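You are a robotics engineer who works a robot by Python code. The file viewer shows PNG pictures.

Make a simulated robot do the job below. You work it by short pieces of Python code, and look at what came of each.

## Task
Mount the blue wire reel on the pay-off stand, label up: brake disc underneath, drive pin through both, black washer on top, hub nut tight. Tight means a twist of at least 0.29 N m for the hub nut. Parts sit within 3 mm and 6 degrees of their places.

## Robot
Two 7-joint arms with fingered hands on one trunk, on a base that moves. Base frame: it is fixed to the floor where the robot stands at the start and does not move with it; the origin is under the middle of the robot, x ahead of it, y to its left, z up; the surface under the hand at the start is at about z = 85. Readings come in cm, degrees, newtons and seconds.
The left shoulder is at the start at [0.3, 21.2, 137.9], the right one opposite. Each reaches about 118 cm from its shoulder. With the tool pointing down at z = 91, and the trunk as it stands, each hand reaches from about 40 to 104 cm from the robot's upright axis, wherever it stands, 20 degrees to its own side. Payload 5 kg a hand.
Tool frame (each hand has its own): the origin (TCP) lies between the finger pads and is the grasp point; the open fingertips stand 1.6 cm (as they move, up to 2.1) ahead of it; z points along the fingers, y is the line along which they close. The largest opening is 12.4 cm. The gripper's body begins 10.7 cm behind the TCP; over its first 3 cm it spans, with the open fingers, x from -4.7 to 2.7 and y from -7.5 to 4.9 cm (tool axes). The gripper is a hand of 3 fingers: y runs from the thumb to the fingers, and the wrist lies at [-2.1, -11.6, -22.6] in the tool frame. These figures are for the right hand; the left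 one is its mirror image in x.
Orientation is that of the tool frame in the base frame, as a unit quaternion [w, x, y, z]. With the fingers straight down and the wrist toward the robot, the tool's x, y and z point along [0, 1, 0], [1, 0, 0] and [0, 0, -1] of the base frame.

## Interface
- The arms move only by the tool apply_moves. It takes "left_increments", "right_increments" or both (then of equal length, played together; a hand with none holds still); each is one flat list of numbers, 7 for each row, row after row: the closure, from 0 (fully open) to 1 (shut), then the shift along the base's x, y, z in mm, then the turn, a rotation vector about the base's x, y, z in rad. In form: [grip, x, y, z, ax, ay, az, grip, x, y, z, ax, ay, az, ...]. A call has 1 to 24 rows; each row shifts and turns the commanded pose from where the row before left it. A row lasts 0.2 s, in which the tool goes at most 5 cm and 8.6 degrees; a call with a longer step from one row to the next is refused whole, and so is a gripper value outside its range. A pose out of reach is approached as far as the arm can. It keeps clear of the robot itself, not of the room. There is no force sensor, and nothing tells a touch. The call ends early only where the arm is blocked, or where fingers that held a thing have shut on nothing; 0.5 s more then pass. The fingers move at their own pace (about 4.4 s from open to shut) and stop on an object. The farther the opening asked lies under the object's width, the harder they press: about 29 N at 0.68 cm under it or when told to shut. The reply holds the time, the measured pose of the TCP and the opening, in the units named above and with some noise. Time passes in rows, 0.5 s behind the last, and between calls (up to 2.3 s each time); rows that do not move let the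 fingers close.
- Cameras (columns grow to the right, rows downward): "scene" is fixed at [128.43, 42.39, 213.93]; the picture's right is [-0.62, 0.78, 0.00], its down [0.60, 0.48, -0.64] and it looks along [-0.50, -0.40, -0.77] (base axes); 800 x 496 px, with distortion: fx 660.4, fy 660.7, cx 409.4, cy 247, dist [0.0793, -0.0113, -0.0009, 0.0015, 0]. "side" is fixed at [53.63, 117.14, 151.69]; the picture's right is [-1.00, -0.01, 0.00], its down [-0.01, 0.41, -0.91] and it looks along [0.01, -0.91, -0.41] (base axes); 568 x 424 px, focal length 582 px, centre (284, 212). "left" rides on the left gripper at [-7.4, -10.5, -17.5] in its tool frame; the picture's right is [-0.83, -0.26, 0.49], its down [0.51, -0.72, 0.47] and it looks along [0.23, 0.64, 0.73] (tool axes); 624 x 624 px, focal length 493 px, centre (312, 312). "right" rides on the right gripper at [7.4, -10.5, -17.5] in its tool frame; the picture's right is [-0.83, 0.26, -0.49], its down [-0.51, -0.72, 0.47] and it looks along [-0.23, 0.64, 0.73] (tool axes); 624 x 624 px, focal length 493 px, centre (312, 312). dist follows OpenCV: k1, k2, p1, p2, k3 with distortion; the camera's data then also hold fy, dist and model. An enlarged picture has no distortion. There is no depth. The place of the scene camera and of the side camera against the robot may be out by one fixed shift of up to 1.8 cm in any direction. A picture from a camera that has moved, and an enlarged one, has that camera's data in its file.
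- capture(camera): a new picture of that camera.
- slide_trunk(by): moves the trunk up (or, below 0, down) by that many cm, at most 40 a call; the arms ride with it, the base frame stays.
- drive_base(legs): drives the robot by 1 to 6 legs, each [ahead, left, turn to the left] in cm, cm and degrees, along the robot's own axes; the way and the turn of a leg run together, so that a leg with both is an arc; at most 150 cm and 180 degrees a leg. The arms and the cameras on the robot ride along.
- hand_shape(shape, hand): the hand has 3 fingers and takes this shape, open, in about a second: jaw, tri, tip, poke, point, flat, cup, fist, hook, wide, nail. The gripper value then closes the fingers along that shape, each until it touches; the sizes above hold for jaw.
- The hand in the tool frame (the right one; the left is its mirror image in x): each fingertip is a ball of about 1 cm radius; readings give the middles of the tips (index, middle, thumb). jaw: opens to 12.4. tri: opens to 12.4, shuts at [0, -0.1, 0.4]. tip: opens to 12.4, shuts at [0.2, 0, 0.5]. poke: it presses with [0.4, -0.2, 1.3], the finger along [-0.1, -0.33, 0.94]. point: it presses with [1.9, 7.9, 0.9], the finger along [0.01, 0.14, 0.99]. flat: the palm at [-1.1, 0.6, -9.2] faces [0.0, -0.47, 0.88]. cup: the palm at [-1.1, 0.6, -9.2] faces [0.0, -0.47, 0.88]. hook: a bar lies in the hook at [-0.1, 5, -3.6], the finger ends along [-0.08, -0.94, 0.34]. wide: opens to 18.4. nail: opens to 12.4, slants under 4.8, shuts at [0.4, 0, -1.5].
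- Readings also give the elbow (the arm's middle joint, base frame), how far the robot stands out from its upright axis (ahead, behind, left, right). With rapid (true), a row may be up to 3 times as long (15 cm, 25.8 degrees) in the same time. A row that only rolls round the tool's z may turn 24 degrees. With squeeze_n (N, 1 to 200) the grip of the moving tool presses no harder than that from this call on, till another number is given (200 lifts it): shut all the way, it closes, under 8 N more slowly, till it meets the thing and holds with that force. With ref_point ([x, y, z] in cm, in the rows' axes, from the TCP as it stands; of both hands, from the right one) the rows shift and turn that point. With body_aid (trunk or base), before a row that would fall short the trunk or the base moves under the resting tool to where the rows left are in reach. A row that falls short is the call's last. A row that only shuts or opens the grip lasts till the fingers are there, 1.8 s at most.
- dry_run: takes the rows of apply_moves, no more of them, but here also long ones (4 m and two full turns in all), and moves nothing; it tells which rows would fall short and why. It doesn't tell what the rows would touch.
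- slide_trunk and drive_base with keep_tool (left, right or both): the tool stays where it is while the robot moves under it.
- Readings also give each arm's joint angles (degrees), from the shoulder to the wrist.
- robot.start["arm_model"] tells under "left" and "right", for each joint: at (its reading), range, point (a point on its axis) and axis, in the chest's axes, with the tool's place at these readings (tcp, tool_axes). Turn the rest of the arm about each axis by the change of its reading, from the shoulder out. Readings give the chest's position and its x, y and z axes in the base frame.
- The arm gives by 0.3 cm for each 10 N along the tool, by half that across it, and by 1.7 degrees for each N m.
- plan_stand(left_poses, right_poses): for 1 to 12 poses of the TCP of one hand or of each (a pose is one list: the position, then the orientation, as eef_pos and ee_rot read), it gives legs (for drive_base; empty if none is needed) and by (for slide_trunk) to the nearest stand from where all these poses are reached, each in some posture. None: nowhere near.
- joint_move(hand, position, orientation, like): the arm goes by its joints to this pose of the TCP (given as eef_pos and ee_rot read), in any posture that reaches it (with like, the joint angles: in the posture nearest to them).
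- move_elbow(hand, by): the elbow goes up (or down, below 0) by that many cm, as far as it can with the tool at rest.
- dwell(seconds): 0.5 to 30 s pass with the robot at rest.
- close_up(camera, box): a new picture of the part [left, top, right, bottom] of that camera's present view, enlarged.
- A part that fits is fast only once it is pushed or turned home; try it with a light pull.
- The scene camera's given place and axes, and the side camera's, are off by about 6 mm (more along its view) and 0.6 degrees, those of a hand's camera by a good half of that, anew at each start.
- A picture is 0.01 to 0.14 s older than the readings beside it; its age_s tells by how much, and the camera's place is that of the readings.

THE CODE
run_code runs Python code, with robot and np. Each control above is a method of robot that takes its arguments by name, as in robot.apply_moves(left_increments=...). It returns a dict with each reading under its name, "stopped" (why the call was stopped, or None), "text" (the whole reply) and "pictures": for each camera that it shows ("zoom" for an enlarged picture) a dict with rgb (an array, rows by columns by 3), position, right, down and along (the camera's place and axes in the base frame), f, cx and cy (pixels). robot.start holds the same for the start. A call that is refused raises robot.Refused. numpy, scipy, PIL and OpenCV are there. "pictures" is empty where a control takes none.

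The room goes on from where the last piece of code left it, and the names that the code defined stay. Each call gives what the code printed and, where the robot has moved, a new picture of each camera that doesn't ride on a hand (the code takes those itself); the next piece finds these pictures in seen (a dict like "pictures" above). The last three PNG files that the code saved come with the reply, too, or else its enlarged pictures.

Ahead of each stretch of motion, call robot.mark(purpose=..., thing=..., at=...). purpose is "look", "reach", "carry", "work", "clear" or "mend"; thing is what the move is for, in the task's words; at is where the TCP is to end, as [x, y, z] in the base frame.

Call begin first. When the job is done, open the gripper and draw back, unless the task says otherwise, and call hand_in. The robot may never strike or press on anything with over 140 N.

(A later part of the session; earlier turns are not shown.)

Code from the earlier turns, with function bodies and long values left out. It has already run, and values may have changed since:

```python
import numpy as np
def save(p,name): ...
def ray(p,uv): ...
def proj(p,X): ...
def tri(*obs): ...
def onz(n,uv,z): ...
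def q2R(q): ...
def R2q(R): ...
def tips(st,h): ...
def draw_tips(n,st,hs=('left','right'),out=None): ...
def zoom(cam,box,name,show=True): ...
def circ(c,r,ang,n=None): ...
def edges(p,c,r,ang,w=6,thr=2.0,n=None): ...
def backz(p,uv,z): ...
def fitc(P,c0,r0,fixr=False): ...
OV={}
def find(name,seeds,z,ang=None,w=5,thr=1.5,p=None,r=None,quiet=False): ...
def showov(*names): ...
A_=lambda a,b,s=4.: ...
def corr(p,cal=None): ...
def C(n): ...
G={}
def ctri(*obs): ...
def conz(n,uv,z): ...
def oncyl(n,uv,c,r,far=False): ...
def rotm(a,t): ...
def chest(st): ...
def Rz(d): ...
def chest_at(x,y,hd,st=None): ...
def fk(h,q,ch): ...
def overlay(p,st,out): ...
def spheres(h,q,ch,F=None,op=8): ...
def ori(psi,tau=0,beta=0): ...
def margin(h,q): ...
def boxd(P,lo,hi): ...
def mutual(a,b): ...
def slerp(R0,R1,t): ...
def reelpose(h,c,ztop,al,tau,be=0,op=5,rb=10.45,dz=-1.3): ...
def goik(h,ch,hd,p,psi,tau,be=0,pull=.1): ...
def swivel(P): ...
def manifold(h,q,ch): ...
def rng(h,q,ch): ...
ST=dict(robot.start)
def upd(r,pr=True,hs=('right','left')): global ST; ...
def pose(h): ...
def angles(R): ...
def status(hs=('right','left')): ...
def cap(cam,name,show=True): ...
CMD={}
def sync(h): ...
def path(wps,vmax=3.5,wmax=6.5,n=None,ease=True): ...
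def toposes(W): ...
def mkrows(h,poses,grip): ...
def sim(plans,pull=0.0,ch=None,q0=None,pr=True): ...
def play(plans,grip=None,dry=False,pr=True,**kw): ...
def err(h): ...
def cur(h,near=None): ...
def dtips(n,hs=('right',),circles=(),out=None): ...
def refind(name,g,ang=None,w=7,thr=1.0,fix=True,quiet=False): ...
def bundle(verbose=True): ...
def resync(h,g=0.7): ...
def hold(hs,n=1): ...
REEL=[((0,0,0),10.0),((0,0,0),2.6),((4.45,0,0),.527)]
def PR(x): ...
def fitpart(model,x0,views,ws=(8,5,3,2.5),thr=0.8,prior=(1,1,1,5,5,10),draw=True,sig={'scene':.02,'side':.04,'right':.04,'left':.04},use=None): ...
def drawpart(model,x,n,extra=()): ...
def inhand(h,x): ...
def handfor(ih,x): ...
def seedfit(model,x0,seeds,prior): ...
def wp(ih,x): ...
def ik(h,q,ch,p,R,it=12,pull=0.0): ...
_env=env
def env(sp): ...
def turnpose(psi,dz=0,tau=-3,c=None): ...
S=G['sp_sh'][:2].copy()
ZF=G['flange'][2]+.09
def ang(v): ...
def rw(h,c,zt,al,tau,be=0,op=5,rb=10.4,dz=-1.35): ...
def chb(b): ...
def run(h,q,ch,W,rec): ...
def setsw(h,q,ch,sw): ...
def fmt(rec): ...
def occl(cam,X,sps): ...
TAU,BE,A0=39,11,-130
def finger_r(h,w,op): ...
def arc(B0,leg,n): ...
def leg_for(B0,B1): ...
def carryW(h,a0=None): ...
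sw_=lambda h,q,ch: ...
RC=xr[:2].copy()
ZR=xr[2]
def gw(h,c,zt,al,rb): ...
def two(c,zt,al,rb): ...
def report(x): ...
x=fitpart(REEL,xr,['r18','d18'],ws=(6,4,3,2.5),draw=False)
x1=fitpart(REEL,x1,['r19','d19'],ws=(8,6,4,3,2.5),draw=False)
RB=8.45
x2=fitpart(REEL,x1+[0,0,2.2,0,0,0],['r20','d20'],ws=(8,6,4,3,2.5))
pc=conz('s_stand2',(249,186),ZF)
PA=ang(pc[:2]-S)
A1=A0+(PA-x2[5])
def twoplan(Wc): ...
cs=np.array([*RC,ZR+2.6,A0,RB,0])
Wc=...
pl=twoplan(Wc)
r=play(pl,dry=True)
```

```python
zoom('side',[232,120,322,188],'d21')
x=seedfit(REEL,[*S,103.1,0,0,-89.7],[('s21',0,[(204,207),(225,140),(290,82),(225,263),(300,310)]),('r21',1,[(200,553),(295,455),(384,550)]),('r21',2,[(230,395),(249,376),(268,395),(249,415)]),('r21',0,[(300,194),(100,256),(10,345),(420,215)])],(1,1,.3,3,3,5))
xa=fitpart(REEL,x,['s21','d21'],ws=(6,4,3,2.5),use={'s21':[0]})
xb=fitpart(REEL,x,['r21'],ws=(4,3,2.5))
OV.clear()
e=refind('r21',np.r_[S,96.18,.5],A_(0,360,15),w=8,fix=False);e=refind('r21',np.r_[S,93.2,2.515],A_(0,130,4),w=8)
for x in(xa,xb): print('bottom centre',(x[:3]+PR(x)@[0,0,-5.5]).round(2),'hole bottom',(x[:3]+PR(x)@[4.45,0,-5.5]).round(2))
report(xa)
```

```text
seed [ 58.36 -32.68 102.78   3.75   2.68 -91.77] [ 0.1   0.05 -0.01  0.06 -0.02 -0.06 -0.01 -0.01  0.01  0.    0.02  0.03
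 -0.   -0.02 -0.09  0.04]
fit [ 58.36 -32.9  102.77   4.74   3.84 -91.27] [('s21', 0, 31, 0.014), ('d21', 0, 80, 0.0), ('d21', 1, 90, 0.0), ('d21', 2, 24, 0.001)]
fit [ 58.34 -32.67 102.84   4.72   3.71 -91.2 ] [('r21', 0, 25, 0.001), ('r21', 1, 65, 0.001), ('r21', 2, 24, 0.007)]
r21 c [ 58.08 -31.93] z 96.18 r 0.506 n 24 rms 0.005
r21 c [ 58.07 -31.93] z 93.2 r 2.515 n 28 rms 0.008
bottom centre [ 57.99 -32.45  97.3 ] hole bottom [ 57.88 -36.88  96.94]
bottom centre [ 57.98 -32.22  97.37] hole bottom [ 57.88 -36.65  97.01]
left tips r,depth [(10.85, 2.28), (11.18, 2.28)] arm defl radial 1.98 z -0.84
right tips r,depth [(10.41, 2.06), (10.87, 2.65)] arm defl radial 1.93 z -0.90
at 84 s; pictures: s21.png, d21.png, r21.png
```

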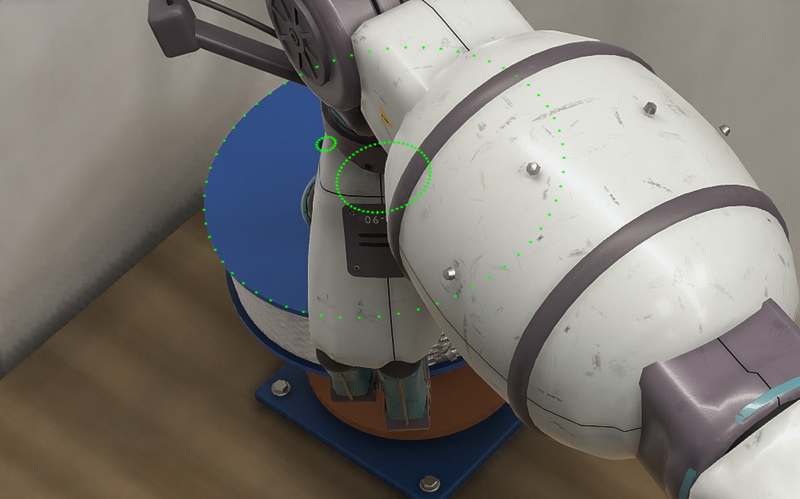

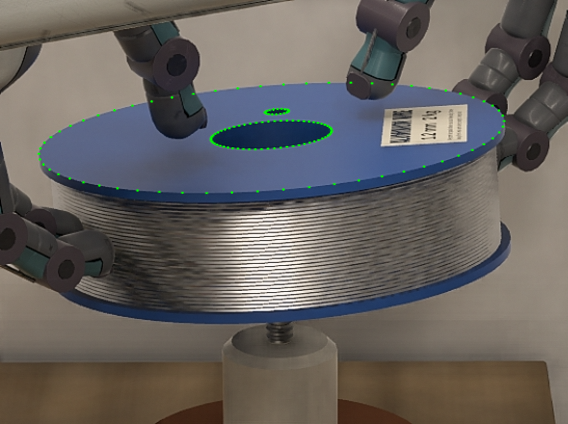

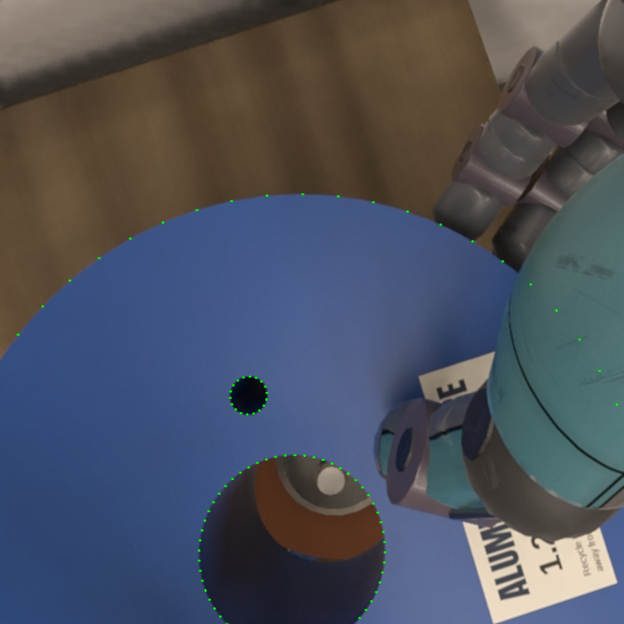

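```python
def rigid(x,tgt,n,zfrac=None,lead=.7):
    c0=x[:3]+PR(x)@[0,0,-2.75];c1=np.array(tgt[:3])+PR(tgt)@[0,0,-2.75];dR=PR(tgt)@PR(x).T;pl={h:[] for h in('left','right')}
    for t in np.linspace(0,1,n+1)[1:]:
        s=t-0.4*np.sin(2*np.pi*t)/(2*np.pi);u=min(1,t/lead);R=slerp(np.eye(3),dR,u);c=c0+(c1-c0)*[u,u,s]
        for h in pl: pl[h].append((c+R@(CMD[h][0]-c0),R@CMD[h][1]))
    return pl
def meas(x0,tag):
    zoom('right',[0,200,424,624],'r'+tag,False)
    v=proj(C('d_all'),x0[:3])[1];zoom('side',[232,v-20,322,v+48],'d'+tag,False);zoom('scene',[285,185,405,290],'s'+tag,False)
    best=None
    x=fitpart(REEL,x0,['d'+tag,'s'+tag],ws=(10,7,5,3,2.5),use={'s'+tag:[0]},prior=(.5,.5,.5,3,3,3))
    xb=fitpart(REEL,x+[0,.15,0,0,0,0],['r'+tag],ws=(10,7,4,3,2.5))
    print('bottom centre',(x[:3]+PR(x)@[0,0,-5.5]).round(2),'hole bottom',(x[:3]+PR(x)@[4.45,0,-5.5]).round(2));report(x)
    return x,xb
tg=np.array([*S,99.9,0,0,PA]);pl=rigid(xa,tg,7);sim(pl)
play(pl)
xa,xb=meas(tg,'22')
good=np.abs(xa-xb)[:3].max()<.4 and np.abs(xa-xb)[3:].max()<1.2 and np.hypot(*xa[3:5])<4
print('good',good)
if good:
    tg=np.array([*S,96.6,0,0,PA]);pl=rigid(xa,tg,8,lead=.3);play(pl)
    xa,xb=meas(tg,'23')
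```

```text
sim {'l-err': -0.0, 'rwall': 9.6, 'rlim': 13.9, 'r-err': -0.0, 'mut': 7.7} {'left': ([76.0, 30.0, -78.0, 100.0, 68.0, -89.0, 153.0], 76), 'right': ([50.0, 44.0, -49.0, 114.0, 49.0, -96.0, 145.0], -61)}
["left joints allow a turn about the tool's z of: [360.0, -30.0]", "right joints allow a turn about the tool's z of: [40.0, -360.0]"]
t 85.8 base [16.39, 19.64, -43.6] out [72.9, 26.0, 51.0, 62.4] chest [15.25, 20.72, 138.16]
left [ 64.04 -26.25 100.08] [43.53 36.66 -5.91] w 5.26 tips [[-0.76, 3.42, 0.47], [1.63, 3.74, 0.46], [0.01, -3.55, 0.32]] q [ 76.9  31.  -79.8  99.4  67.7 -90.  153.3] elb [75.29, 22.61, 123.82] sw 78 {}
right [ 51.58 -36.66 100.11] [-137.06   35.83   16.67] w 5.17 tips [[0.78, 3.48, 0.5], [-1.5, 3.67, 0.5], [0.0, -3.55, 0.35]] q [ 50.7  44.9 -49.9 114.1  47.9 -96.7 145.3] elb [-0.83, -37.34, 113.64] sw -63 {'wall': 9.9}
 err left [ 1.63  1.22 -0.82] [ 1.92 -1.75  0.71]
 err right [-1.24 -1.46 -0.83] [-1.58  2.31 -1.05]
fit [ 58.04 -31.97  99.71   0.66   2.14 -88.84] [('d22', 0, 80, 0.002), ('d22', 1, 88, 0.0), ('d22', 2, 24, 0.001), ('s22', 0, 43, 0.013)]
fit [ 58.14 -31.66  99.9    0.76   2.12 -88.76] [('r22', 0, 28, 0.0), ('r22', 1, 66, 0.0), ('r22', 2, 24, 0.004)]
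bottom centre [ 57.83 -31.91  94.21] hole bottom [ 57.92 -36.36  94.16]
left tips r,depth [(10.8, 1.96), (11.1, 2.38)] arm defl radial 2.02 z -0.82
right tips r,depth [(10.46, 1.72), (10.73, 2.48)] arm defl radial 1.90 z -0.83
good True
["left joints allow a turn about the tool's z of: [360.0, -40.0]", "right joints allow a turn about the tool's z of: [50.0, -360.0]"]
t 88.0 base [16.38, 19.64, -43.6] out [72.6, 26.0, 50.5, 62.5] chest [15.22, 20.72, 138.16]
left [ 64.17 -26.58  97.24] [42.42 35.55 -7.22] w 5.13 tips [[-0.92, 3.37, 0.54], [1.39, 3.72, 0.46], [0.01, -3.55, 0.32]] q [ 75.3  30.5 -81.1  98.6  64.2 -88.3 152.6] elb [75.0, 22.73, 122.61] sw 78 {}
right [ 51.58 -36.67  96.86] [-138.15   36.65   18.52] w 5.22 tips [[0.89, 3.48, 0.41], [-1.5, 3.67, 0.5], [0.0, -3.55, 0.35]] q [ 47.3  45.1 -50.4 113.6  44.  -92.5 146. ] elb [-1.69, -36.25, 112.47] sw -63 {'wall': 10.8}
 err left [ 1.71  1.16 -0.66] [ 2.34 -1.35  0.66]
 err right [-1.17 -1.34 -0.82] [-1.66  2.64 -1.13]
fit [ 58.03 -32.23  96.71  -0.17  -1.47 -90.17] [('d23', 0, 79, 0.005), ('d23', 1, 87, 0.002), ('d23', 2, 24, 0.0), ('s23', 0, 37, 0.014)]
fit [ 58.23 -32.05  96.8   -0.16  -1.7  -90.12] [('r23', 0, 25, 0.006), ('r23', 1, 66, 0.0), ('r23', 2, 24, 0.001)]
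bottom centre [ 58.17 -32.25  91.21] hole bottom [ 58.16 -36.7   91.22]
left tips r,depth [(10.84, 1.73), (11.16, 2.16)] arm defl radial 2.05 z -0.66
right tips r,depth [(10.33, 1.85), (10.53, 2.78)] arm defl radial 1.77 z -0.82
at 88 s; pictures: scene, side, d23.png, s23.png, r23.png
```

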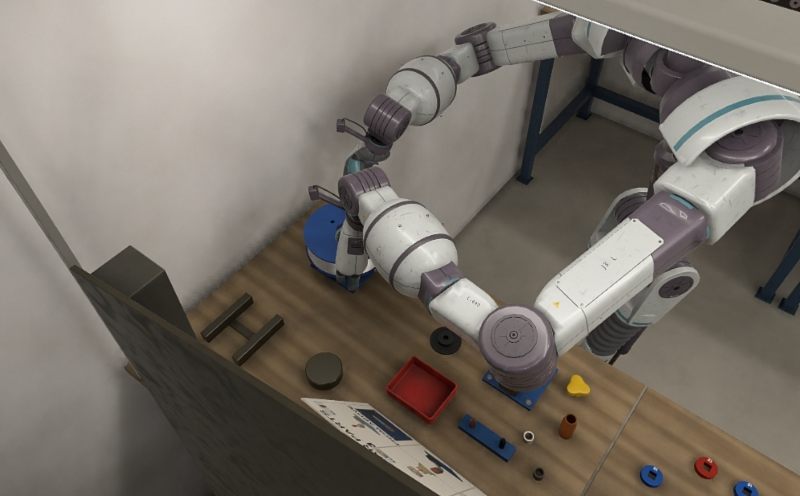

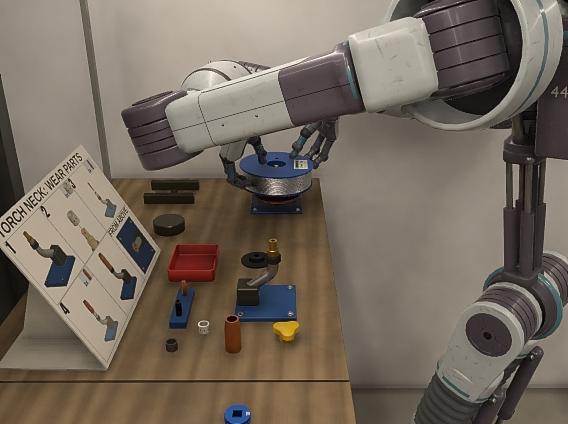

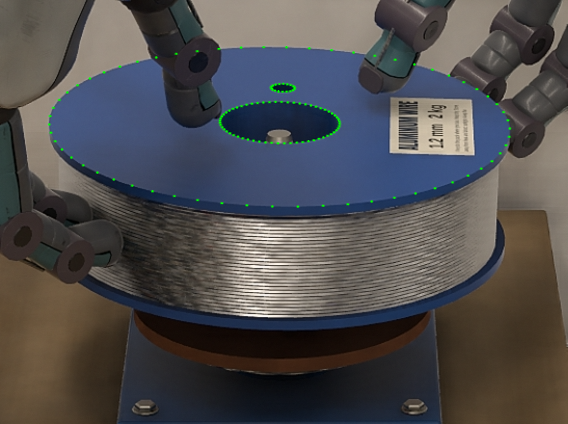

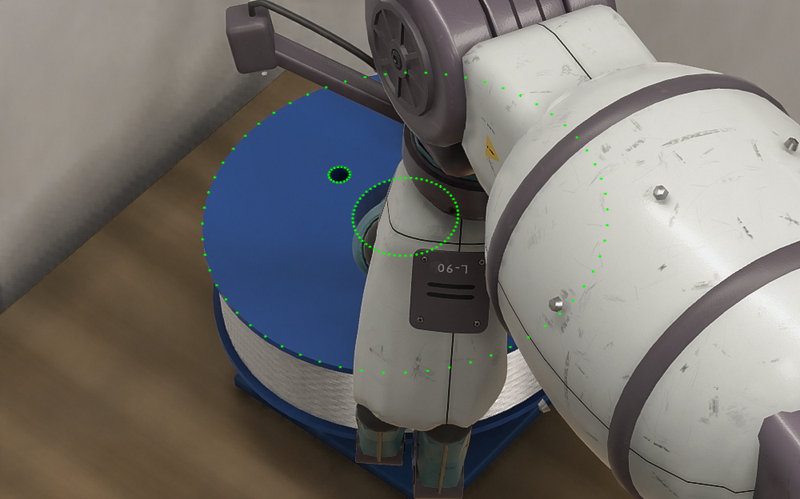

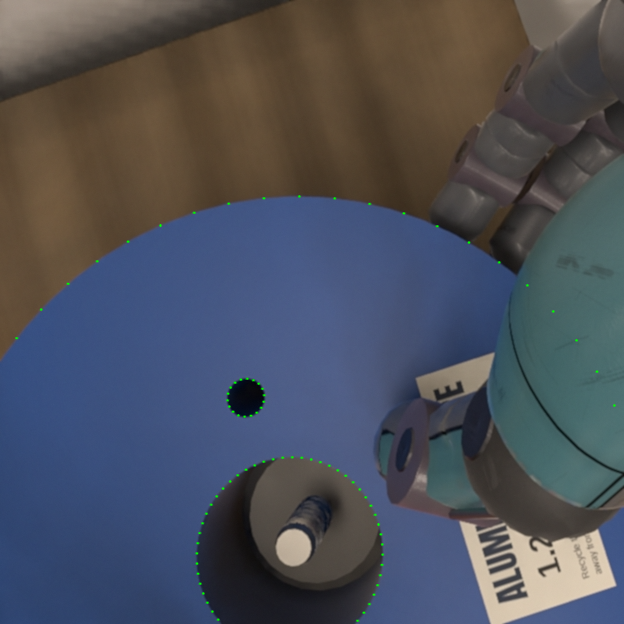

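```python
tg=np.array([S[0]-.03,S[1],93.35,0,-.3,PA-.2]);pl=rigid(xa,tg,9,lead=.35);play(pl)
xa,xb=meas(np.array([*S,93.9,0,0,PA]),'24')
```

```text
["left joints allow a turn about the tool's z of: [360.0, -40.0]", "right joints allow a turn about the tool's z of: [50.0, -360.0]"]
t 90.4 base [16.4, 19.64, -43.5] out [72.7, 26.0, 50.5, 62.4] chest [15.15, 20.74, 138.04]
left [ 64.33 -26.44  93.82] [42.79 35.91 -7.26] w 5.05 tips [[-0.7, 3.11, 0.42], [1.59, 3.31, 0.27], [0.01, -3.55, 0.32]] q [ 73.3  30.5 -82.3  96.8  62.8 -85.4 151.9] elb [74.84, 23.18, 121.32] sw 78 {}
right [ 51.32 -37.01  93.87] [-137.72   36.01   18.31] w 4.93 tips [[0.84, 2.91, 0.42], [-1.56, 3.24, 0.3], [0.0, -3.55, 0.35]] q [ 46.   44.9 -52.  111.6  42.2 -90.  145.2] elb [-1.86, -35.67, 111.61] sw -64 {'wall': 11.3, 'table': 11.9}
 err left [ 1.87  1.23 -0.64] [ 1.92 -2.27  0.68]
 err right [-1.47 -1.7  -0.55] [-2.1   2.04 -1.16]
fit [ 58.03 -32.1   93.89  -0.02   0.   -90.29] [('d24', 0, 80, 0.002), ('d24', 1, 83, 0.01), ('d24', 2, 9, 0.024), ('s24', 0, 38, 0.012)]
fit [ 58.22 -31.93  94.01   0.07  -0.11 -89.94] [('r24', 0, 25, 0.001), ('r24', 1, 60, 0.001), ('r24', 2, 24, 0.006)]
bottom centre [ 58.03 -32.1   88.39] hole bottom [ 58.01 -36.55  88.39]
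left tips r,depth [(10.79, 2.12), (11.05, 2.41)] arm defl radial 2.21 z -0.64
right tips r,depth [(10.39, 1.7), (10.85, 2.54)] arm defl radial 2.23 z -0.55
at 90 s; pictures: scene, side, d24.png, s24.png, r24.png
```

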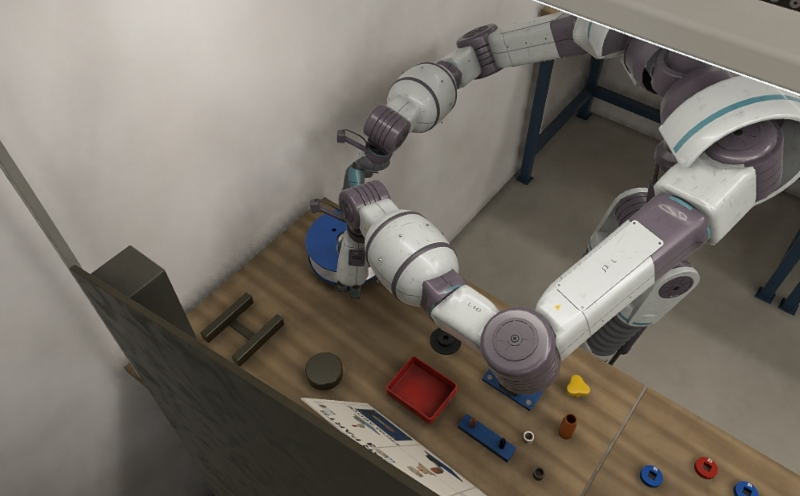

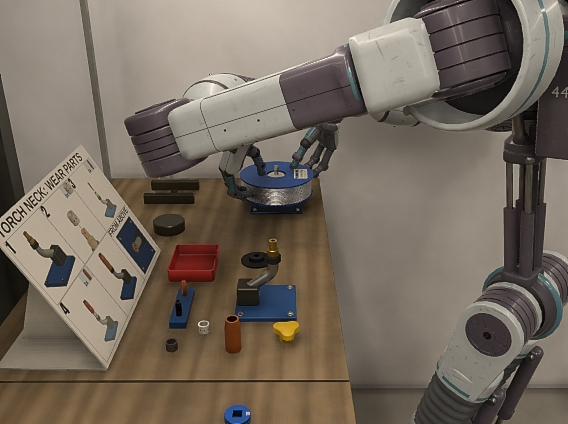

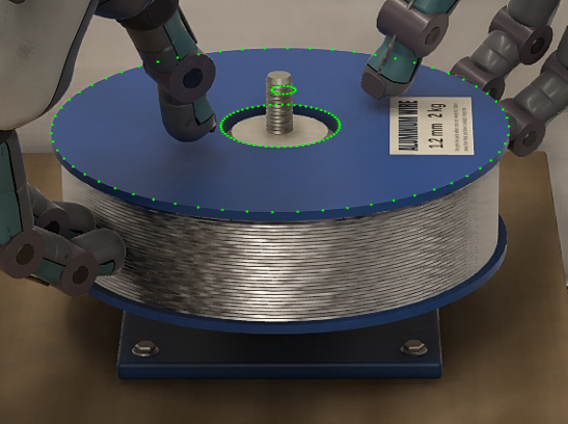

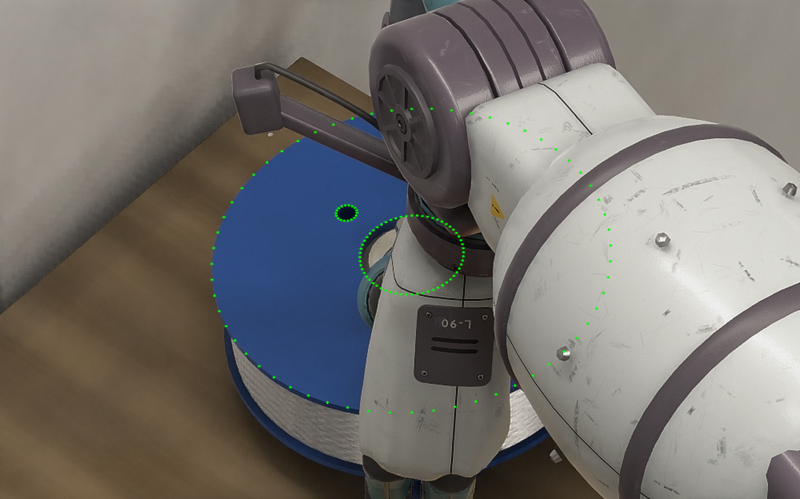

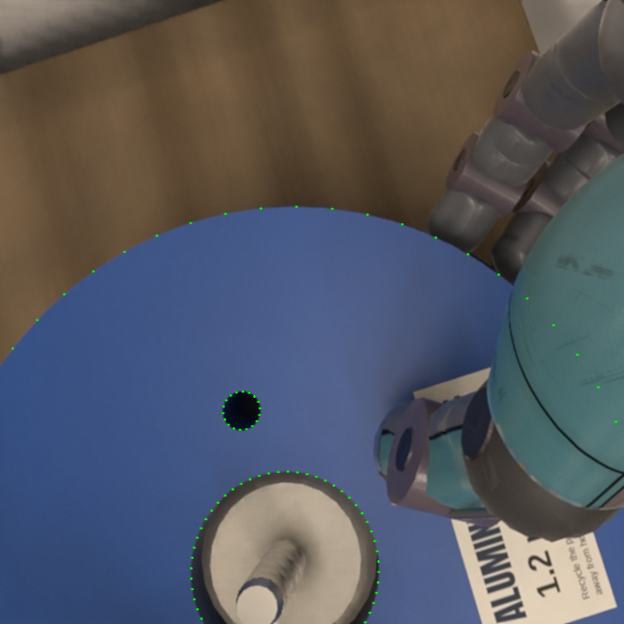

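```python
ZT=xa[2];WC=G['w_boss'][:3].copy()
ch=chest(ST);l0=cur('left');r0=cur('right')
def outw(c,d,dz=0): a=np.radians(c[3]);return c+[d*np.cos(a),d*np.sin(a),dz,0,0,0]
# nut outline
p=C('s_nut');im=p['rgb'].astype(float)
ZN=ctri(('s_nut',(375,258)),('d_nut',(277,186)));print('nut',ZN,conz('d_nut',[(275,352),(202,311),(349,311)],84.8))
print('nozzle',ctri(('s_small',(541,301)),('d_small',(144,289))))
Wr=path([outw(r0,4.3),outw(r0,5.5,5),[38,-38,102,-110,22,8],[30,-36,102,-80,5,0]])
for psi in(-30,-60):
    Wl=path([outw(l0,4.3),outw(l0,5.5,5.5),[66,-12,101,5,18,-2],[WC[0],WC[1]-1,95,psi+3,0,0],[WC[0],WC[1],91,psi,0,0]])
    Wr=path([outw(r0,4.3),outw(r0,5.5,5),[38,-38,102,-110,22,8],[30,-36,102,-80,5,0]],n=len(Wl))
    q=sim({'left':toposes(Wl),'right':toposes(Wr)})
    print('occ washer',[round(occl(c,WC,spheres('left',q['left'],ch))) for c in('s_all','d_all')])
    q=sim({'left':toposes(path([Wl[-1],[WC[0],WC[1],87,psi,0,0],[*S,101,psi,0,0],[*S,96,psi,0,0]]))},q0=q)
    print('occ stand',[round(occl(c,[*S,96],spheres('left',q['left'],ch))) for c in('s_all','d_all')])
    q=sim({'left':toposes(path([[*S,96,psi,0,0],[*S,103,psi,0,0],[60,10,106,-110,0,0],[54.6,29,104,-143,0,0],[54.6,29,87,-143,0,0]]))},q0=q);print(fk('left',q['left'],ch)[2][3])
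    q=sim({'left':toposes(path([[54.6,29,87,-143,0,0],[54.6,29,104,-143,0,0],[60,10,107,-110,0,0],[*S,103,0,0,0],[*S,98,10,0,0]]))},q0=q)
    for a in range(10,-260,-30):
        rec={};q['left']=run('left',q['left'],ch,[[*S,98,b,0,0] for b in np.linspace(min(a+30,10),a,5)] and np.array([[*S,98,b,0,0] for b in np.linspace(min(a+30,10),a,5)]),rec)
        if psi==-60: print(a,q['left'].round(),sw_('left',q['left'],ch),fmt(rec),'mut %.0f'%mutual(spheres('left',q['left'],ch),spheres('right',q['right'],ch)),[round(occl(c,[*S,96],spheres('left',q['left'],ch)[:-2])) for c in('s_all','d_all')])
```

```text
nut (array([54.52, 29.12, 87.37]), [0.02, 0.02]) [[54.53  30.428 84.8  ]
 [55.842 29.271 84.8  ]
 [53.228 29.242 84.8  ]]
nozzle (array([64.05, 31.97, 91.26]), [0.01, 0.01])
sim {'ltable': 13.0, 'ltorch': 9.5, 'llim': 7.6, 'l-err': -0.0, 'rwall': 8.4, 'rtable': 13.5, 'rlim': 7.9, 'r-err': -0.0} {'left': ([77.0, 55.0, -108.0, 135.0, 21.0, -84.0, 106.0], 96), 'right': ([52.0, 69.0, -60.0, 136.0, 39.0, -97.0, 97.0], -82)}
occ washer [4, 5]
sim {'ltable': 9.0, 'ltorch': 6.3, 'lstand': 14.3, 'llim': 10.5, 'l-err': -0.0, 'mut': 5.1} {'left': ([83.0, 19.0, -97.0, 100.0, 38.0, -87.0, 100.0], 88)}
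occ stand [3, 3]
sim {'ltable': 9.0, 'ltorch': 4.4, 'llim': 0.4, 'l-err': -0.0, 'mut': 5.1} {'left': ([86.0, 94.0, -127.0, 132.0, 100.0, -41.0, -82.0], 118)}
[ 63.665  69.959 135.727]
sim {'lwall': 11.4, 'ltable': 10.4, 'ltorch': 4.4, 'llim': 0.4, 'l-err': -0.0, 'mut': 3.2} {'left': ([83.0, 10.0, -94.0, 89.0, 49.0, -109.0, 131.0], 85)}
sim {'ltable': 13.0, 'ltorch': 8.0, 'llim': 7.9, 'l-err': -0.0, 'rwall': 8.4, 'rtable': 13.3, 'rlim': 7.9, 'r-err': -0.0} {'left': ([78.0, 63.0, -107.0, 133.0, 21.0, -58.0, 77.0], 99), 'right': ([52.0, 69.0, -60.0, 136.0, 39.0, -97.0, 97.0], -82)}
occ washer [4, 3]
sim {'ltable': 9.0, 'ltorch': 4.4, 'lstand': 14.4, 'llim': 11.6, 'l-err': -0.0, 'mut': 6.2} {'left': ([85.0, 25.0, -99.0, 102.0, 40.0, -65.0, 75.0], 91)}
occ stand [3, 1]
sim {'ltable': 9.0, 'ltorch': 4.4, 'llim': 0.4, 'l-err': -0.0, 'mut': 6.1} {'left': ([87.0, 94.0, -128.0, 132.0, 100.0, -41.0, -82.0], 118)}
[ 63.632  69.987 135.687]
sim {'lwall': 11.4, 'ltable': 10.4, 'ltorch': 4.4, 'llim': 0.4, 'l-err': -0.0, 'mut': 3.2} {'left': ([83.0, 10.0, -94.0, 89.0, 50.0, -109.0, 131.0], 86)}
10 [  83.   10.  -94.   89.   50. -109.  131.] 86 lim6 mut 4 [3, 8]
-20 [ 87.  16. -99.  99.  44. -92. 110.] 91 lim6 mut 4 [4, 8]
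-50 [  89.   23. -102.  103.   42.  -71.   87.] 95  mut 7 [5, 8]
-80 [  93.   27. -106.  102.   51.  -48.   56.] 99  mut 10 [4, 7]
-110 [  97.   26. -112.   94.   87.  -32.    3.] 106  mut 17 [0, 7]
-140 [  90.   24. -101.   83.  114.  -48.  -50.] 96  mut 19 [-4, 8]
-170 [ 87.  17. -96.  71. 121. -70. -83.] 92  mut 19 [-6, 9]
-200 [  87.    9.  -96.   59.  121.  -90. -109.] 93  mut 20 [-3, 8]
-230 [  89.    2. -100.   53.  116. -104. -135.] 96 wall8 mut 19 [2, 8]
at 90 s; pictures: none, as the robot has not moved
```

```python
NC=np.array([54.53,29.12]);ZNT=87.37
_env2=_env
def env(sp):
    d=_env2(sp);P,r=sp[:-2,:3],sp[:-2,3]
    d['reel']=(np.hypot(np.maximum(0,np.linalg.norm(P[:,:2]-S,axis=1)-10),np.maximum(0,P[:,2]-94))-r).min()
    d['nozzle']=(boxd(sp[:,:3],[62.8,30.7,85],[65.3,33.3,91.4])-sp[:,3]).min();return d
Wl=path([outw(l0,4.3),outw(l0,5.8,5.5),[73,-10,104,-15,14,-2],[72,12,107,-95,0,0],[58,28,107,-137,0,0],[*NC,104,-143,0,0]],vmax=4,wmax=7.3)
for psi in(-40,-15,10):
    Wr=path([outw(r0,4.3),outw(r0,5.3,5.5),[44,-27,103,-100,24,10],[56,-7,101,psi-15,3,1],[WC[0],WC[1],92,psi,0,0]],n=len(Wl))
    q=sim({'left':toposes(Wl),'right':toposes(Wr)});sl=spheres('left',q['left'],ch)
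    print(len(Wl),'occ washer',[(round(occl(c,WC,sl)),round(occl(c,WC,spheres('right',q['right'],ch)))) for c in('s_all','d_all')])
    q=sim({'right':toposes(path([Wr[-1],[WC[0],WC[1],87,psi,0,0],[WC[0],-10,99,psi,0,0],[*S,101,psi,0,0],[*S,96,psi,0,0]]))},q0=q)
    print('occ stand',[(round(occl(c,[*S,96],sl)),round(occl(c,[*S,96],spheres('right',q['right'],ch)))) for c in('s_all','d_all')])
    q=sim({'right':toposes(path([[*S,96,psi,0,0],[S[0]-2,S[1],101,psi,0,0],[40,-33,100,-55,8,0],[28,-34,92,-70,15,0]]))},q0=q)
```

```text
sim {'ltable': 13.9, 'ltorch': 9.3, 'lboard': 14.8, 'lreel': 9.1, 'lnozzle': 14.0, 'llim': 0.4, 'l-err': -0.0, 'rwall': 8.3, 'rtable': 13.4, 'rtorch': 9.3, 'rreel': 8.4, 'rlim': 1.5, 'r-err': -0.0, 'mut': 8.6} {'left': ([83.0, 107.0, -99.0, 144.0, 112.0, -60.0, -76.0], 103), 'right': ([66.0, 15.0, -93.0, 116.0, 22.0, -98.0, 94.0], -70)}
34 occ washer [(22, 5), (1, 5)]
sim {'rwall': 5.9, 'rtable': 9.0, 'rtorch': 4.6, 'rreel': 9.0, 'r-err': -0.0, 'mut': 10.8} {'right': ([72.0, 43.0, -84.0, 111.0, 35.0, -72.0, 71.0], -82)}
occ stand [(40, 3), (-5, 2)]
sim {'rwall': 5.5, 'rreel': 10.4, 'rlim': 13.1, 'r-err': -0.0} {'right': ([63.0, 72.0, -84.0, 130.0, 43.0, -77.0, 92.0], -94)}
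sim {'ltable': 13.9, 'ltorch': 9.3, 'lboard': 14.8, 'lreel': 9.1, 'lnozzle': 14.0, 'llim': 0.4, 'l-err': -0.0, 'rwall': 8.2, 'rtable': 13.5, 'rtorch': 10.5, 'rreel': 8.6, 'rlim': 8.8, 'r-err': -0.0, 'mut': 12.3} {'left': ([83.0, 107.0, -99.0, 144.0, 112.0, -60.0, -76.0], 103), 'right': ([64.0, 21.0, -90.0, 118.0, 23.0, -81.0, 70.0], -70)}
34 occ washer [(22, 3), (1, 6)]
sim {'rwall': 5.6, 'rtable': 9.0, 'rtorch': 6.5, 'rreel': 9.0, 'r-err': -0.0, 'mut': 12.2} {'right': ([72.0, 46.0, -82.0, 108.0, 47.0, -56.0, 41.0], -83)}
occ stand [(40, 3), (-5, 3)]
sim {'rwall': 5.5, 'rreel': 10.3, 'rlim': 13.3, 'r-err': -0.0} {'right': ([60.0, 72.0, -80.0, 130.0, 42.0, -77.0, 91.0], -93)}
sim {'ltable': 13.9, 'ltorch': 9.3, 'lboard': 14.8, 'lreel': 9.1, 'lnozzle': 14.0, 'llim': 0.4, 'l-err': -0.0, 'rwall': 7.9, 'rtable': 13.7, 'rtorch': 13.1, 'rreel': 8.7, 'rlim': 10.7, 'r-err': -0.0, 'mut': 11.8} {'left': ([83.0, 107.0, -99.0, 144.0, 112.0, -60.0, -76.0], 103), 'right': ([63.0, 24.0, -86.0, 117.0, 35.0, -65.0, 41.0], -69)}
34 occ washer [(22, 0), (1, 7)]
sim {'rwall': 5.5, 'rtable': 9.0, 'rtorch': 11.3, 'rreel': 9.0, 'r-err': -0.0} {'right': ([71.0, 47.0, -80.0, 102.0, 70.0, -48.0, 2.0], -83)}
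occ stand [(40, 2), (-5, 4)]
sim {'rwall': 5.5, 'rreel': 10.3, 'rlim': 13.6, 'r-err': -0.0} {'right': ([57.0, 72.0, -78.0, 130.0, 42.0, -78.0, 90.0], -92)}
at 90 s; pictures: none, as the robot has not moved
```

```python
Wl0=path([l0,outw(l0,4.4),outw(l0,5.2,5.5)],n=9);Wr0=path([r0,outw(r0,4.4),outw(r0,5.2,5.5)],n=9)
qr=sim({'left':toposes(Wl0),'right':toposes(Wr0)});B0=np.array(ST['robot x, y, heading'])
for B2 in[(0,20,-38),(2,18,-37)]:
    LEG=leg_for(B0,B2);c2=chb(B2);print(B2,np.round(LEG,1),[{k:round(float(v)) for k,v in env(spheres('right',qr['right'],chb(b),op=5)).items() if v<10} for b in arc(B0,LEG,4)])
    p,R,_,_=fk('left',qr['left'],c2);l1=np.r_[p,angles(R)];print(l1,fk('right',qr['right'],c2)[0])
    psi=-50
    q=sim({'left':toposes(path([l1,[WC[0],WC[1]-1,95,psi+3,0,0],[WC[0],WC[1],87,psi,0,0]]))},q0=qr,ch=c2)
    print('occ washer',[round(occl(c,WC,spheres('left',q['left'],c2))) for c in('s_all','d_all')])
    q=sim({'left':toposes(path([[WC[0],WC[1],87,psi,0,0],[WC[0],-10,99,psi,0,0],[*S,101,psi,0,0],[*S,96,psi,0,0]]))},q0=q,ch=c2)
    print('occ stand',[round(occl(c,[*S,96],spheres('left',q['left'],c2))) for c in('s_all','d_all')])
    for pn in(-143,-23):
        q1=sim({'left':toposes(path([[*S,96,psi,0,0],[*S,103,psi,0,0],[58,10,106,(psi+pn)/2,0,0],[*NC,104,pn,0,0],[*NC,87,pn,0,0]]))},q0=q,ch=c2);print(fk('left',q1['left'],c2)[2][3],'occ',[round(occl(c,[*NC,87],spheres('left',q1['left'],c2))) for c in('s_all','d_all')])
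    q=sim({'left':toposes(path([[*NC,87,pn,0,0],[*NC,104,pn,0,0],[58,10,107,pn,0,0],[*S,103,10,0,0],[*S,98,30,0,0]]))},q0=q1,ch=c2)
    for a in range(30,-240,-30):
        rec={};q['left']=run('left',q['left'],c2,np.array([[*S,98,b,0,0] for b in np.linspace(min(a+30,30),a,5)]),rec)
        print(a,q['left'].round(),sw_('left',q['left'],c2),fmt(rec),'mut %.0f'%mutual(spheres('left',q['left'],c2),spheres('right',q['right'],c2)),[round(occl(c,[*S,96],spheres('left',q['left'],c2)[:-2])) for c in('s_all','d_all')])
```

```text
sim {'ltable': 12.6, 'ltorch': 14.6, 'lreel': 5.4, 'l-err': -0.0, 'rwall': 9.2, 'rtable': 12.2, 'rreel': 5.2, 'r-err': -0.0, 'mut': 9.0} {'left': ([76.0, 36.0, -79.0, 101.0, 68.0, -87.0, 150.0], 78), 'right': ([48.0, 50.0, -47.0, 115.0, 50.0, -90.0, 143.0], -65)}
(0, 20, -38) [-12.7 -10.4   5.5] [{'wall': 9}, {'wall': 9}, {'wall': 9}, {'wall': 8}]
[ 54.216 -19.086  99.971  47.934  38.913  -7.109] [ 38.342 -35.326  99.926]
sim {'ltable': 9.0, 'ltorch': 5.1, 'lreel': 13.0, 'l-err': -0.0} {'left': ([76.0, 58.0, -101.0, 113.0, 30.0, -48.0, 68.0], 99)}
occ washer [3, 1]
sim {'ltable': 10.2, 'ltorch': 6.4, 'lreel': 9.0, 'l-err': -0.0, 'mut': 8.9} {'left': ([85.0, 23.0, -96.0, 86.0, 46.0, -59.0, 65.0], 91)}
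occ stand [3, 2]
sim {'ltable': 9.0, 'ltorch': 4.5, 'lreel': 10.2, 'lnozzle': 3.4, 'l-err': -0.0, 'mut': 8.5} {'left': ([80.0, 83.0, -109.0, 110.0, 119.0, -55.0, -98.0], 112)}
[ 49.496  67.856 134.018] occ [-2, 2]
sim {'ltable': 9.0, 'ltorch': 4.8, 'lreel': 10.2, 'lnozzle': 2.8, 'llim': 0.0, 'l-err': -6.8, 'mut': 8.6} {'left': ([76.0, 89.0, -119.0, 135.0, 6.0, -55.0, 98.0], 117)}
[ 45.503  71.951 134.861] occ [0, 3]
sim {'lwall': 8.6, 'ltable': 10.4, 'ltorch': 4.8, 'lreel': 11.0, 'lnozzle': 2.9, 'llim': 0.0, 'l-err': -6.8, 'mut': 1.9} {'left': ([84.0, 4.0, -92.0, 65.0, 51.0, -106.0, 127.0], 86)}
30 [  84.    4.  -92.   65.   51. -106.  127.] 86 wall9 mut 2 [3, 8]
0 [ 86.  12. -96.  78.  46. -91. 108.] 90 wall9 mut 5 [4, 7]
-30 [ 88.  19. -99.  86.  45. -72.  86.] 93  mut 7 [4, 6]
-60 [  89.   24. -100.   86.   53.  -51.   55.] 96  mut 12 [5, 6]
-90 [  90.   25. -101.   79.   83.  -38.    5.] 97  mut 16 [4, 6]
-120 [ 85.  21. -91.  67. 108. -52. -47.] 89  mut 14 [0, 4]
-150 [ 84.  12. -86.  49. 117. -75. -83.] 84  mut 11 [0, 5]
-180 [  85.   -3.  -88.   22.  116.  -98. -118.] 86  mut 10 [2, 9]
-210 [  86.  -16.  -94.    2.  108. -113. -152.] -89 wall7 lim0 err-10 mut 10 [5, 9]
(2, 18, -37) [ -9.9 -10.6   6.5] [{'wall': 9}, {'wall': 8}, {'wall': 7}, {'wall': 6}]
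[ 56.89  -20.134  99.971  48.934  38.913  -7.109] [ 41.301 -36.649  99.926]
sim {'ltable': 9.0, 'ltorch': 5.0, 'lreel': 12.6, 'l-err': -0.0} {'left': ([75.0, 59.0, -102.0, 116.0, 28.0, -49.0, 70.0], 99)}
occ washer [3, 1]
sim {'ltable': 10.2, 'ltorch': 6.4, 'lreel': 9.0, 'l-err': -0.0, 'mut': 8.4} {'left': ([85.0, 24.0, -97.0, 90.0, 44.0, -60.0, 68.0], 91)}
occ stand [3, 2]
sim {'ltable': 9.0, 'ltorch': 4.5, 'lreel': 10.2, 'lnozzle': 3.4, 'l-err': -0.0, 'mut': 8.0} {'left': ([82.0, 84.0, -112.0, 112.0, 118.0, -54.0, -99.0], 113)}
[ 49.8    67.669 134.46 ] occ [-2, 2]
sim {'ltable': 9.0, 'ltorch': 4.8, 'lreel': 10.2, 'lnozzle': 2.8, 'llim': 0.0, 'l-err': -11.2, 'mut': 8.0} {'left': ([77.0, 91.0, -122.0, 137.0, 3.0, -54.0, 99.0], 119)}
[ 45.506  71.672 135.258] occ [0, 3]
sim {'lwall': 8.6, 'ltable': 10.4, 'ltorch': 4.8, 'lreel': 11.0, 'lnozzle': 2.9, 'llim': 0.0, 'l-err': -11.2, 'mut': 0.1} {'left': ([83.0, 6.0, -91.0, 71.0, 51.0, -108.0, 130.0], 85)}
30 [  83.    6.  -91.   71.   51. -108.  130.] 85 wall9 lim7 mut 0 [3, 7]
0 [ 86.  13. -96.  83.  46. -93. 111.] 90 wall9 lim7 mut 5 [4, 6]
-30 [ 88.  20. -99.  90.  44. -74.  88.] 93  mut 6 [4, 6]
-60 [  90.   25. -101.   91.   51.  -52.   59.] 96  mut 10 [5, 7]
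-90 [  92.   26. -103.   84.   80.  -37.   10.] 99  mut 13 [4, 7]
-120 [ 86.  23. -94.  72. 108. -50. -44.] 91  mut 11 [1, 5]
-150 [ 84.  15. -89.  57. 118. -72. -80.] 86  mut 8 [-1, 5]
-180 [  85.    4.  -90.   38.  118.  -93. -110.] 87  mut 7 [0, 9]
-210 [  86.  -10.  -96.   16.  112. -110. -145.] 92 lim5 mut 9 [6, 8]
at 90 s; pictures: none, as the robot has not moved
```

```python
robot.mark(purpose='clear',thing='blue wire reel',at=Wr0[-1,:3].tolist())
Wl0=path([l0,outw(l0,2.6,-.1),outw(l0,4.5,.2),outw(l0,5.2,5.5)],n=10,ease=False);Wr0=path([r0,outw(r0,2.6,-.1),outw(r0,4.5,.2),outw(r0,5.2,5.5)],n=10,ease=False)
play({'left':toposes(Wl0),'right':toposes(Wr0)})
report(xa)
if min(tips(ST,h)[:,2].min() for h in('left','right'))>96:
    robot.mark(purpose='reach',thing='black washer',at=[float(WC[0]),float(WC[1]),87.])
    LEG=leg_for(np.array(ST['robot x, y, heading']),(1,18.8,-39))
    r=upd(robot.drive_base(legs=[[round(v,1) for v in LEG]]))
zoom('side',[232,150,322,218],'d25');zoom('scene',[285,185,405,290],'s25');cap('left','l25')
xR=fitpart(REEL,xa,['d25','s25'],ws=(6,4,3,2.5))
```

```text
["left joints allow a turn about the tool's z of: [360.0, -40.0]", "right joints allow a turn about the tool's z of: [50.0, -360.0]"]
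t 93.7 base [16.39, 19.64, -43.6] out [72.7, 26.0, 54.4, 65.6] chest [15.23, 20.97, 138.17]
left [ 66.37 -24.16  99.98] [42.57 38.98 -7.03] w 4.93 tips [[-0.88, 3.41, 0.53], [1.62, 3.4, 0.48], [0.01, -3.55, 0.32]] q [ 76.   35.5 -79.4 100.8  68.2 -86.3 149.5] elb [75.94, 26.53, 124.55] sw 79 {}
right [ 48.78 -38.92 100.07] [-137.79   39.08   18.34] w 4.97 tips [[0.9, 3.43, 0.46], [-1.53, 3.57, 0.54], [0.0, -3.55, 0.35]] q [ 47.4  50.  -47.5 114.8  50.  -90.  142.9] elb [-5.49, -37.16, 114.92] sw -65 {'wall': 9.4}
 err left [ 0.07 -0.    0.02] [0.04 0.12 0.08]
 err right [-0.17 -0.1   0.15] [-0.16 -0.13 -0.26]
left tips r,depth [(13.86, -3.66), (13.93, -3.4)] arm defl radial 0.05 z 0.02
right tips r,depth [(13.82, -4.08), (13.98, -3.17)] arm defl radial 0.19 z 0.15
t 95.9 base [0.73, 19.01, -39.1] out [72.7, 26.0, 54.5, 65.6] chest [-0.28, 19.94, 138.09]
right [ 37.94 -37.06  99.92] [-133.33   39.13   18.27] w 4.97 tips [[0.9, 3.43, 0.46], [-1.53, 3.57, 0.54], [0.0, -3.55, 0.35]] q [ 47.4  50.1 -47.5 114.8  49.9 -89.9 142.9] elb [-15.72, -39.39, 114.77] sw -65 {'wall': 7.7}
left [ 54.27 -20.88 100.02] [47.   38.96 -7.06] w 4.93 tips [[-0.88, 3.41, 0.53], [1.62, 3.4, 0.48], [0.01, -3.55, 0.32]] q [ 76.   35.5 -79.4 100.8  68.2 -86.3 149.5] elb [60.19, 30.22, 124.26] sw 79 {'reel': 11.5}
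fit [ 58.02 -32.07  93.9   -0.09   0.03 -89.91] [('d25', 0, 59, 0.012), ('d25', 1, 47, 0.014), ('d25', 2, 5, 0.038), ('s25', 0, 79, 0.002), ('s25', 1, 84, 0.012), ('s25', 2, 24, 0.011)]
at 96 s; pictures: scene, side, l25.png, d25.png, s25.png
```

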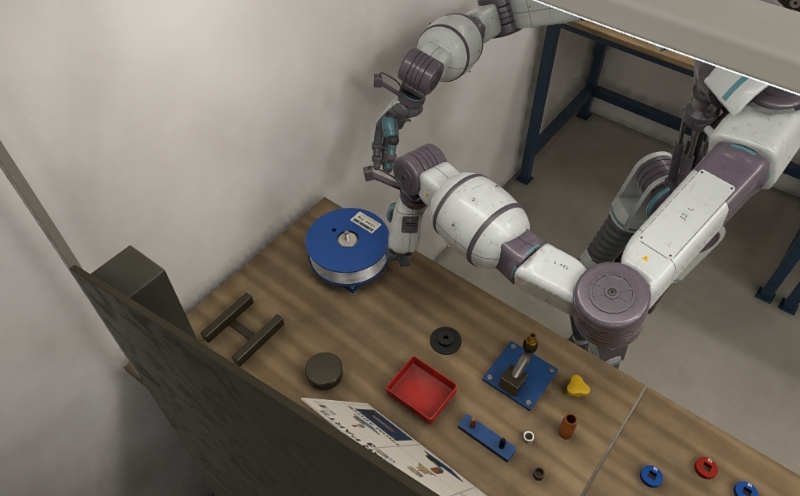

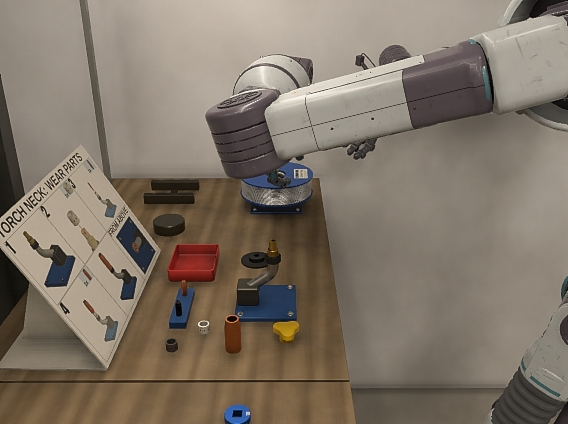

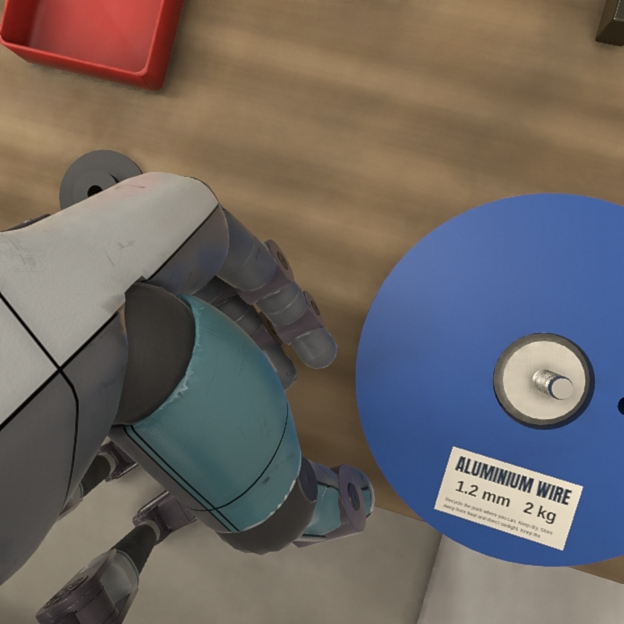

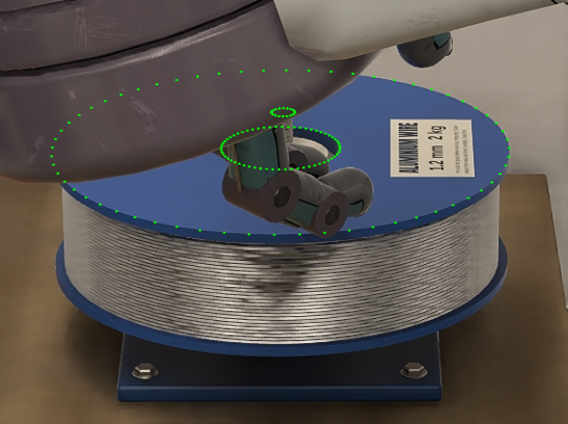

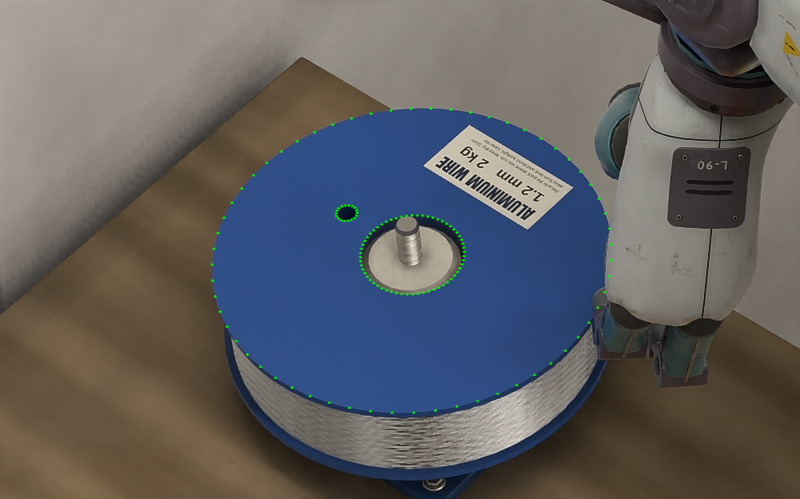

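```python
zoom('left',[340,190,624,474],'l25z',False)
sync('left');sync('right');l1=cur('left');PW=-15
gpw=np.r_[WC[:2],0]-ori(PW)@[.15,0,0]
Wl=path([l1,[gpw[0]-1,gpw[1]-3,95.5,PW+8,5,-1],[gpw[0],gpw[1],90,PW,0,0]]);pl={'left':toposes(Wl)}
q=sim(pl);sim({'left':toposes([Wl[-1]-[0,0,3.2,0,0,0]])},q0=q);r=play(pl,dry=True)
if 'every row' in r['text']:
    play(pl,grip=1-5.4/12.4)
    zoom('left',[160,280,500,620],'l26');zoom('side',[222,215,297,275],'d26');zoom('scene',[405,295,485,360],'s26')
    cs=[G[k] for k in('w_boss','w_hole','w_top')]
    for n in('l26','d26','s26'): dtips(n,('left',),cs)
```

```text
sim {'ltable': 12.0, 'ltorch': 9.4, 'lreel': 12.0, 'l-err': -0.0} {'left': ([79.0, 54.0, -102.0, 118.0, 29.0, -77.0, 103.0], 97)}
sim {'ltable': 8.8, 'ltorch': 6.7, 'l-err': -0.0} {'left': ([76.0, 53.0, -103.0, 115.0, 27.0, -75.0, 104.0], 98)}
every row is in reach
left fingertips at the last pose, as now bent (base frame): [[64.8, -1.9, 89.6], [65.4, 0.5, 89.5], [58.2, 0.8, 89.7]]
["left joints allow a turn about the tool's z of: [70.0, -80.0]"]
t 100.0 base [0.73, 19.01, -39.0] out [66.6, 26.0, 66.3, 65.7] chest [-0.33, 19.93, 138.1]
left [61.87 -0.11 90.16] [-14.95  -0.32   0.04] w 5.36 tips [[-0.84, 3.62, 0.52], [1.59, 3.65, 0.5], [-0.07, -3.81, 0.3]] q [  78.4   54.3 -102.2  117.7   28.7  -76.9  102.9] elb [60.3, 45.63, 127.64] sw 97 {'table': 12.0, 'torch': 9.3}
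 err left [ 0.17 -0.01  0.16] [-0.04 -0.32  0.05]
at 100 s; pictures: scene, side, l26.png, d26.png, s26.png
```

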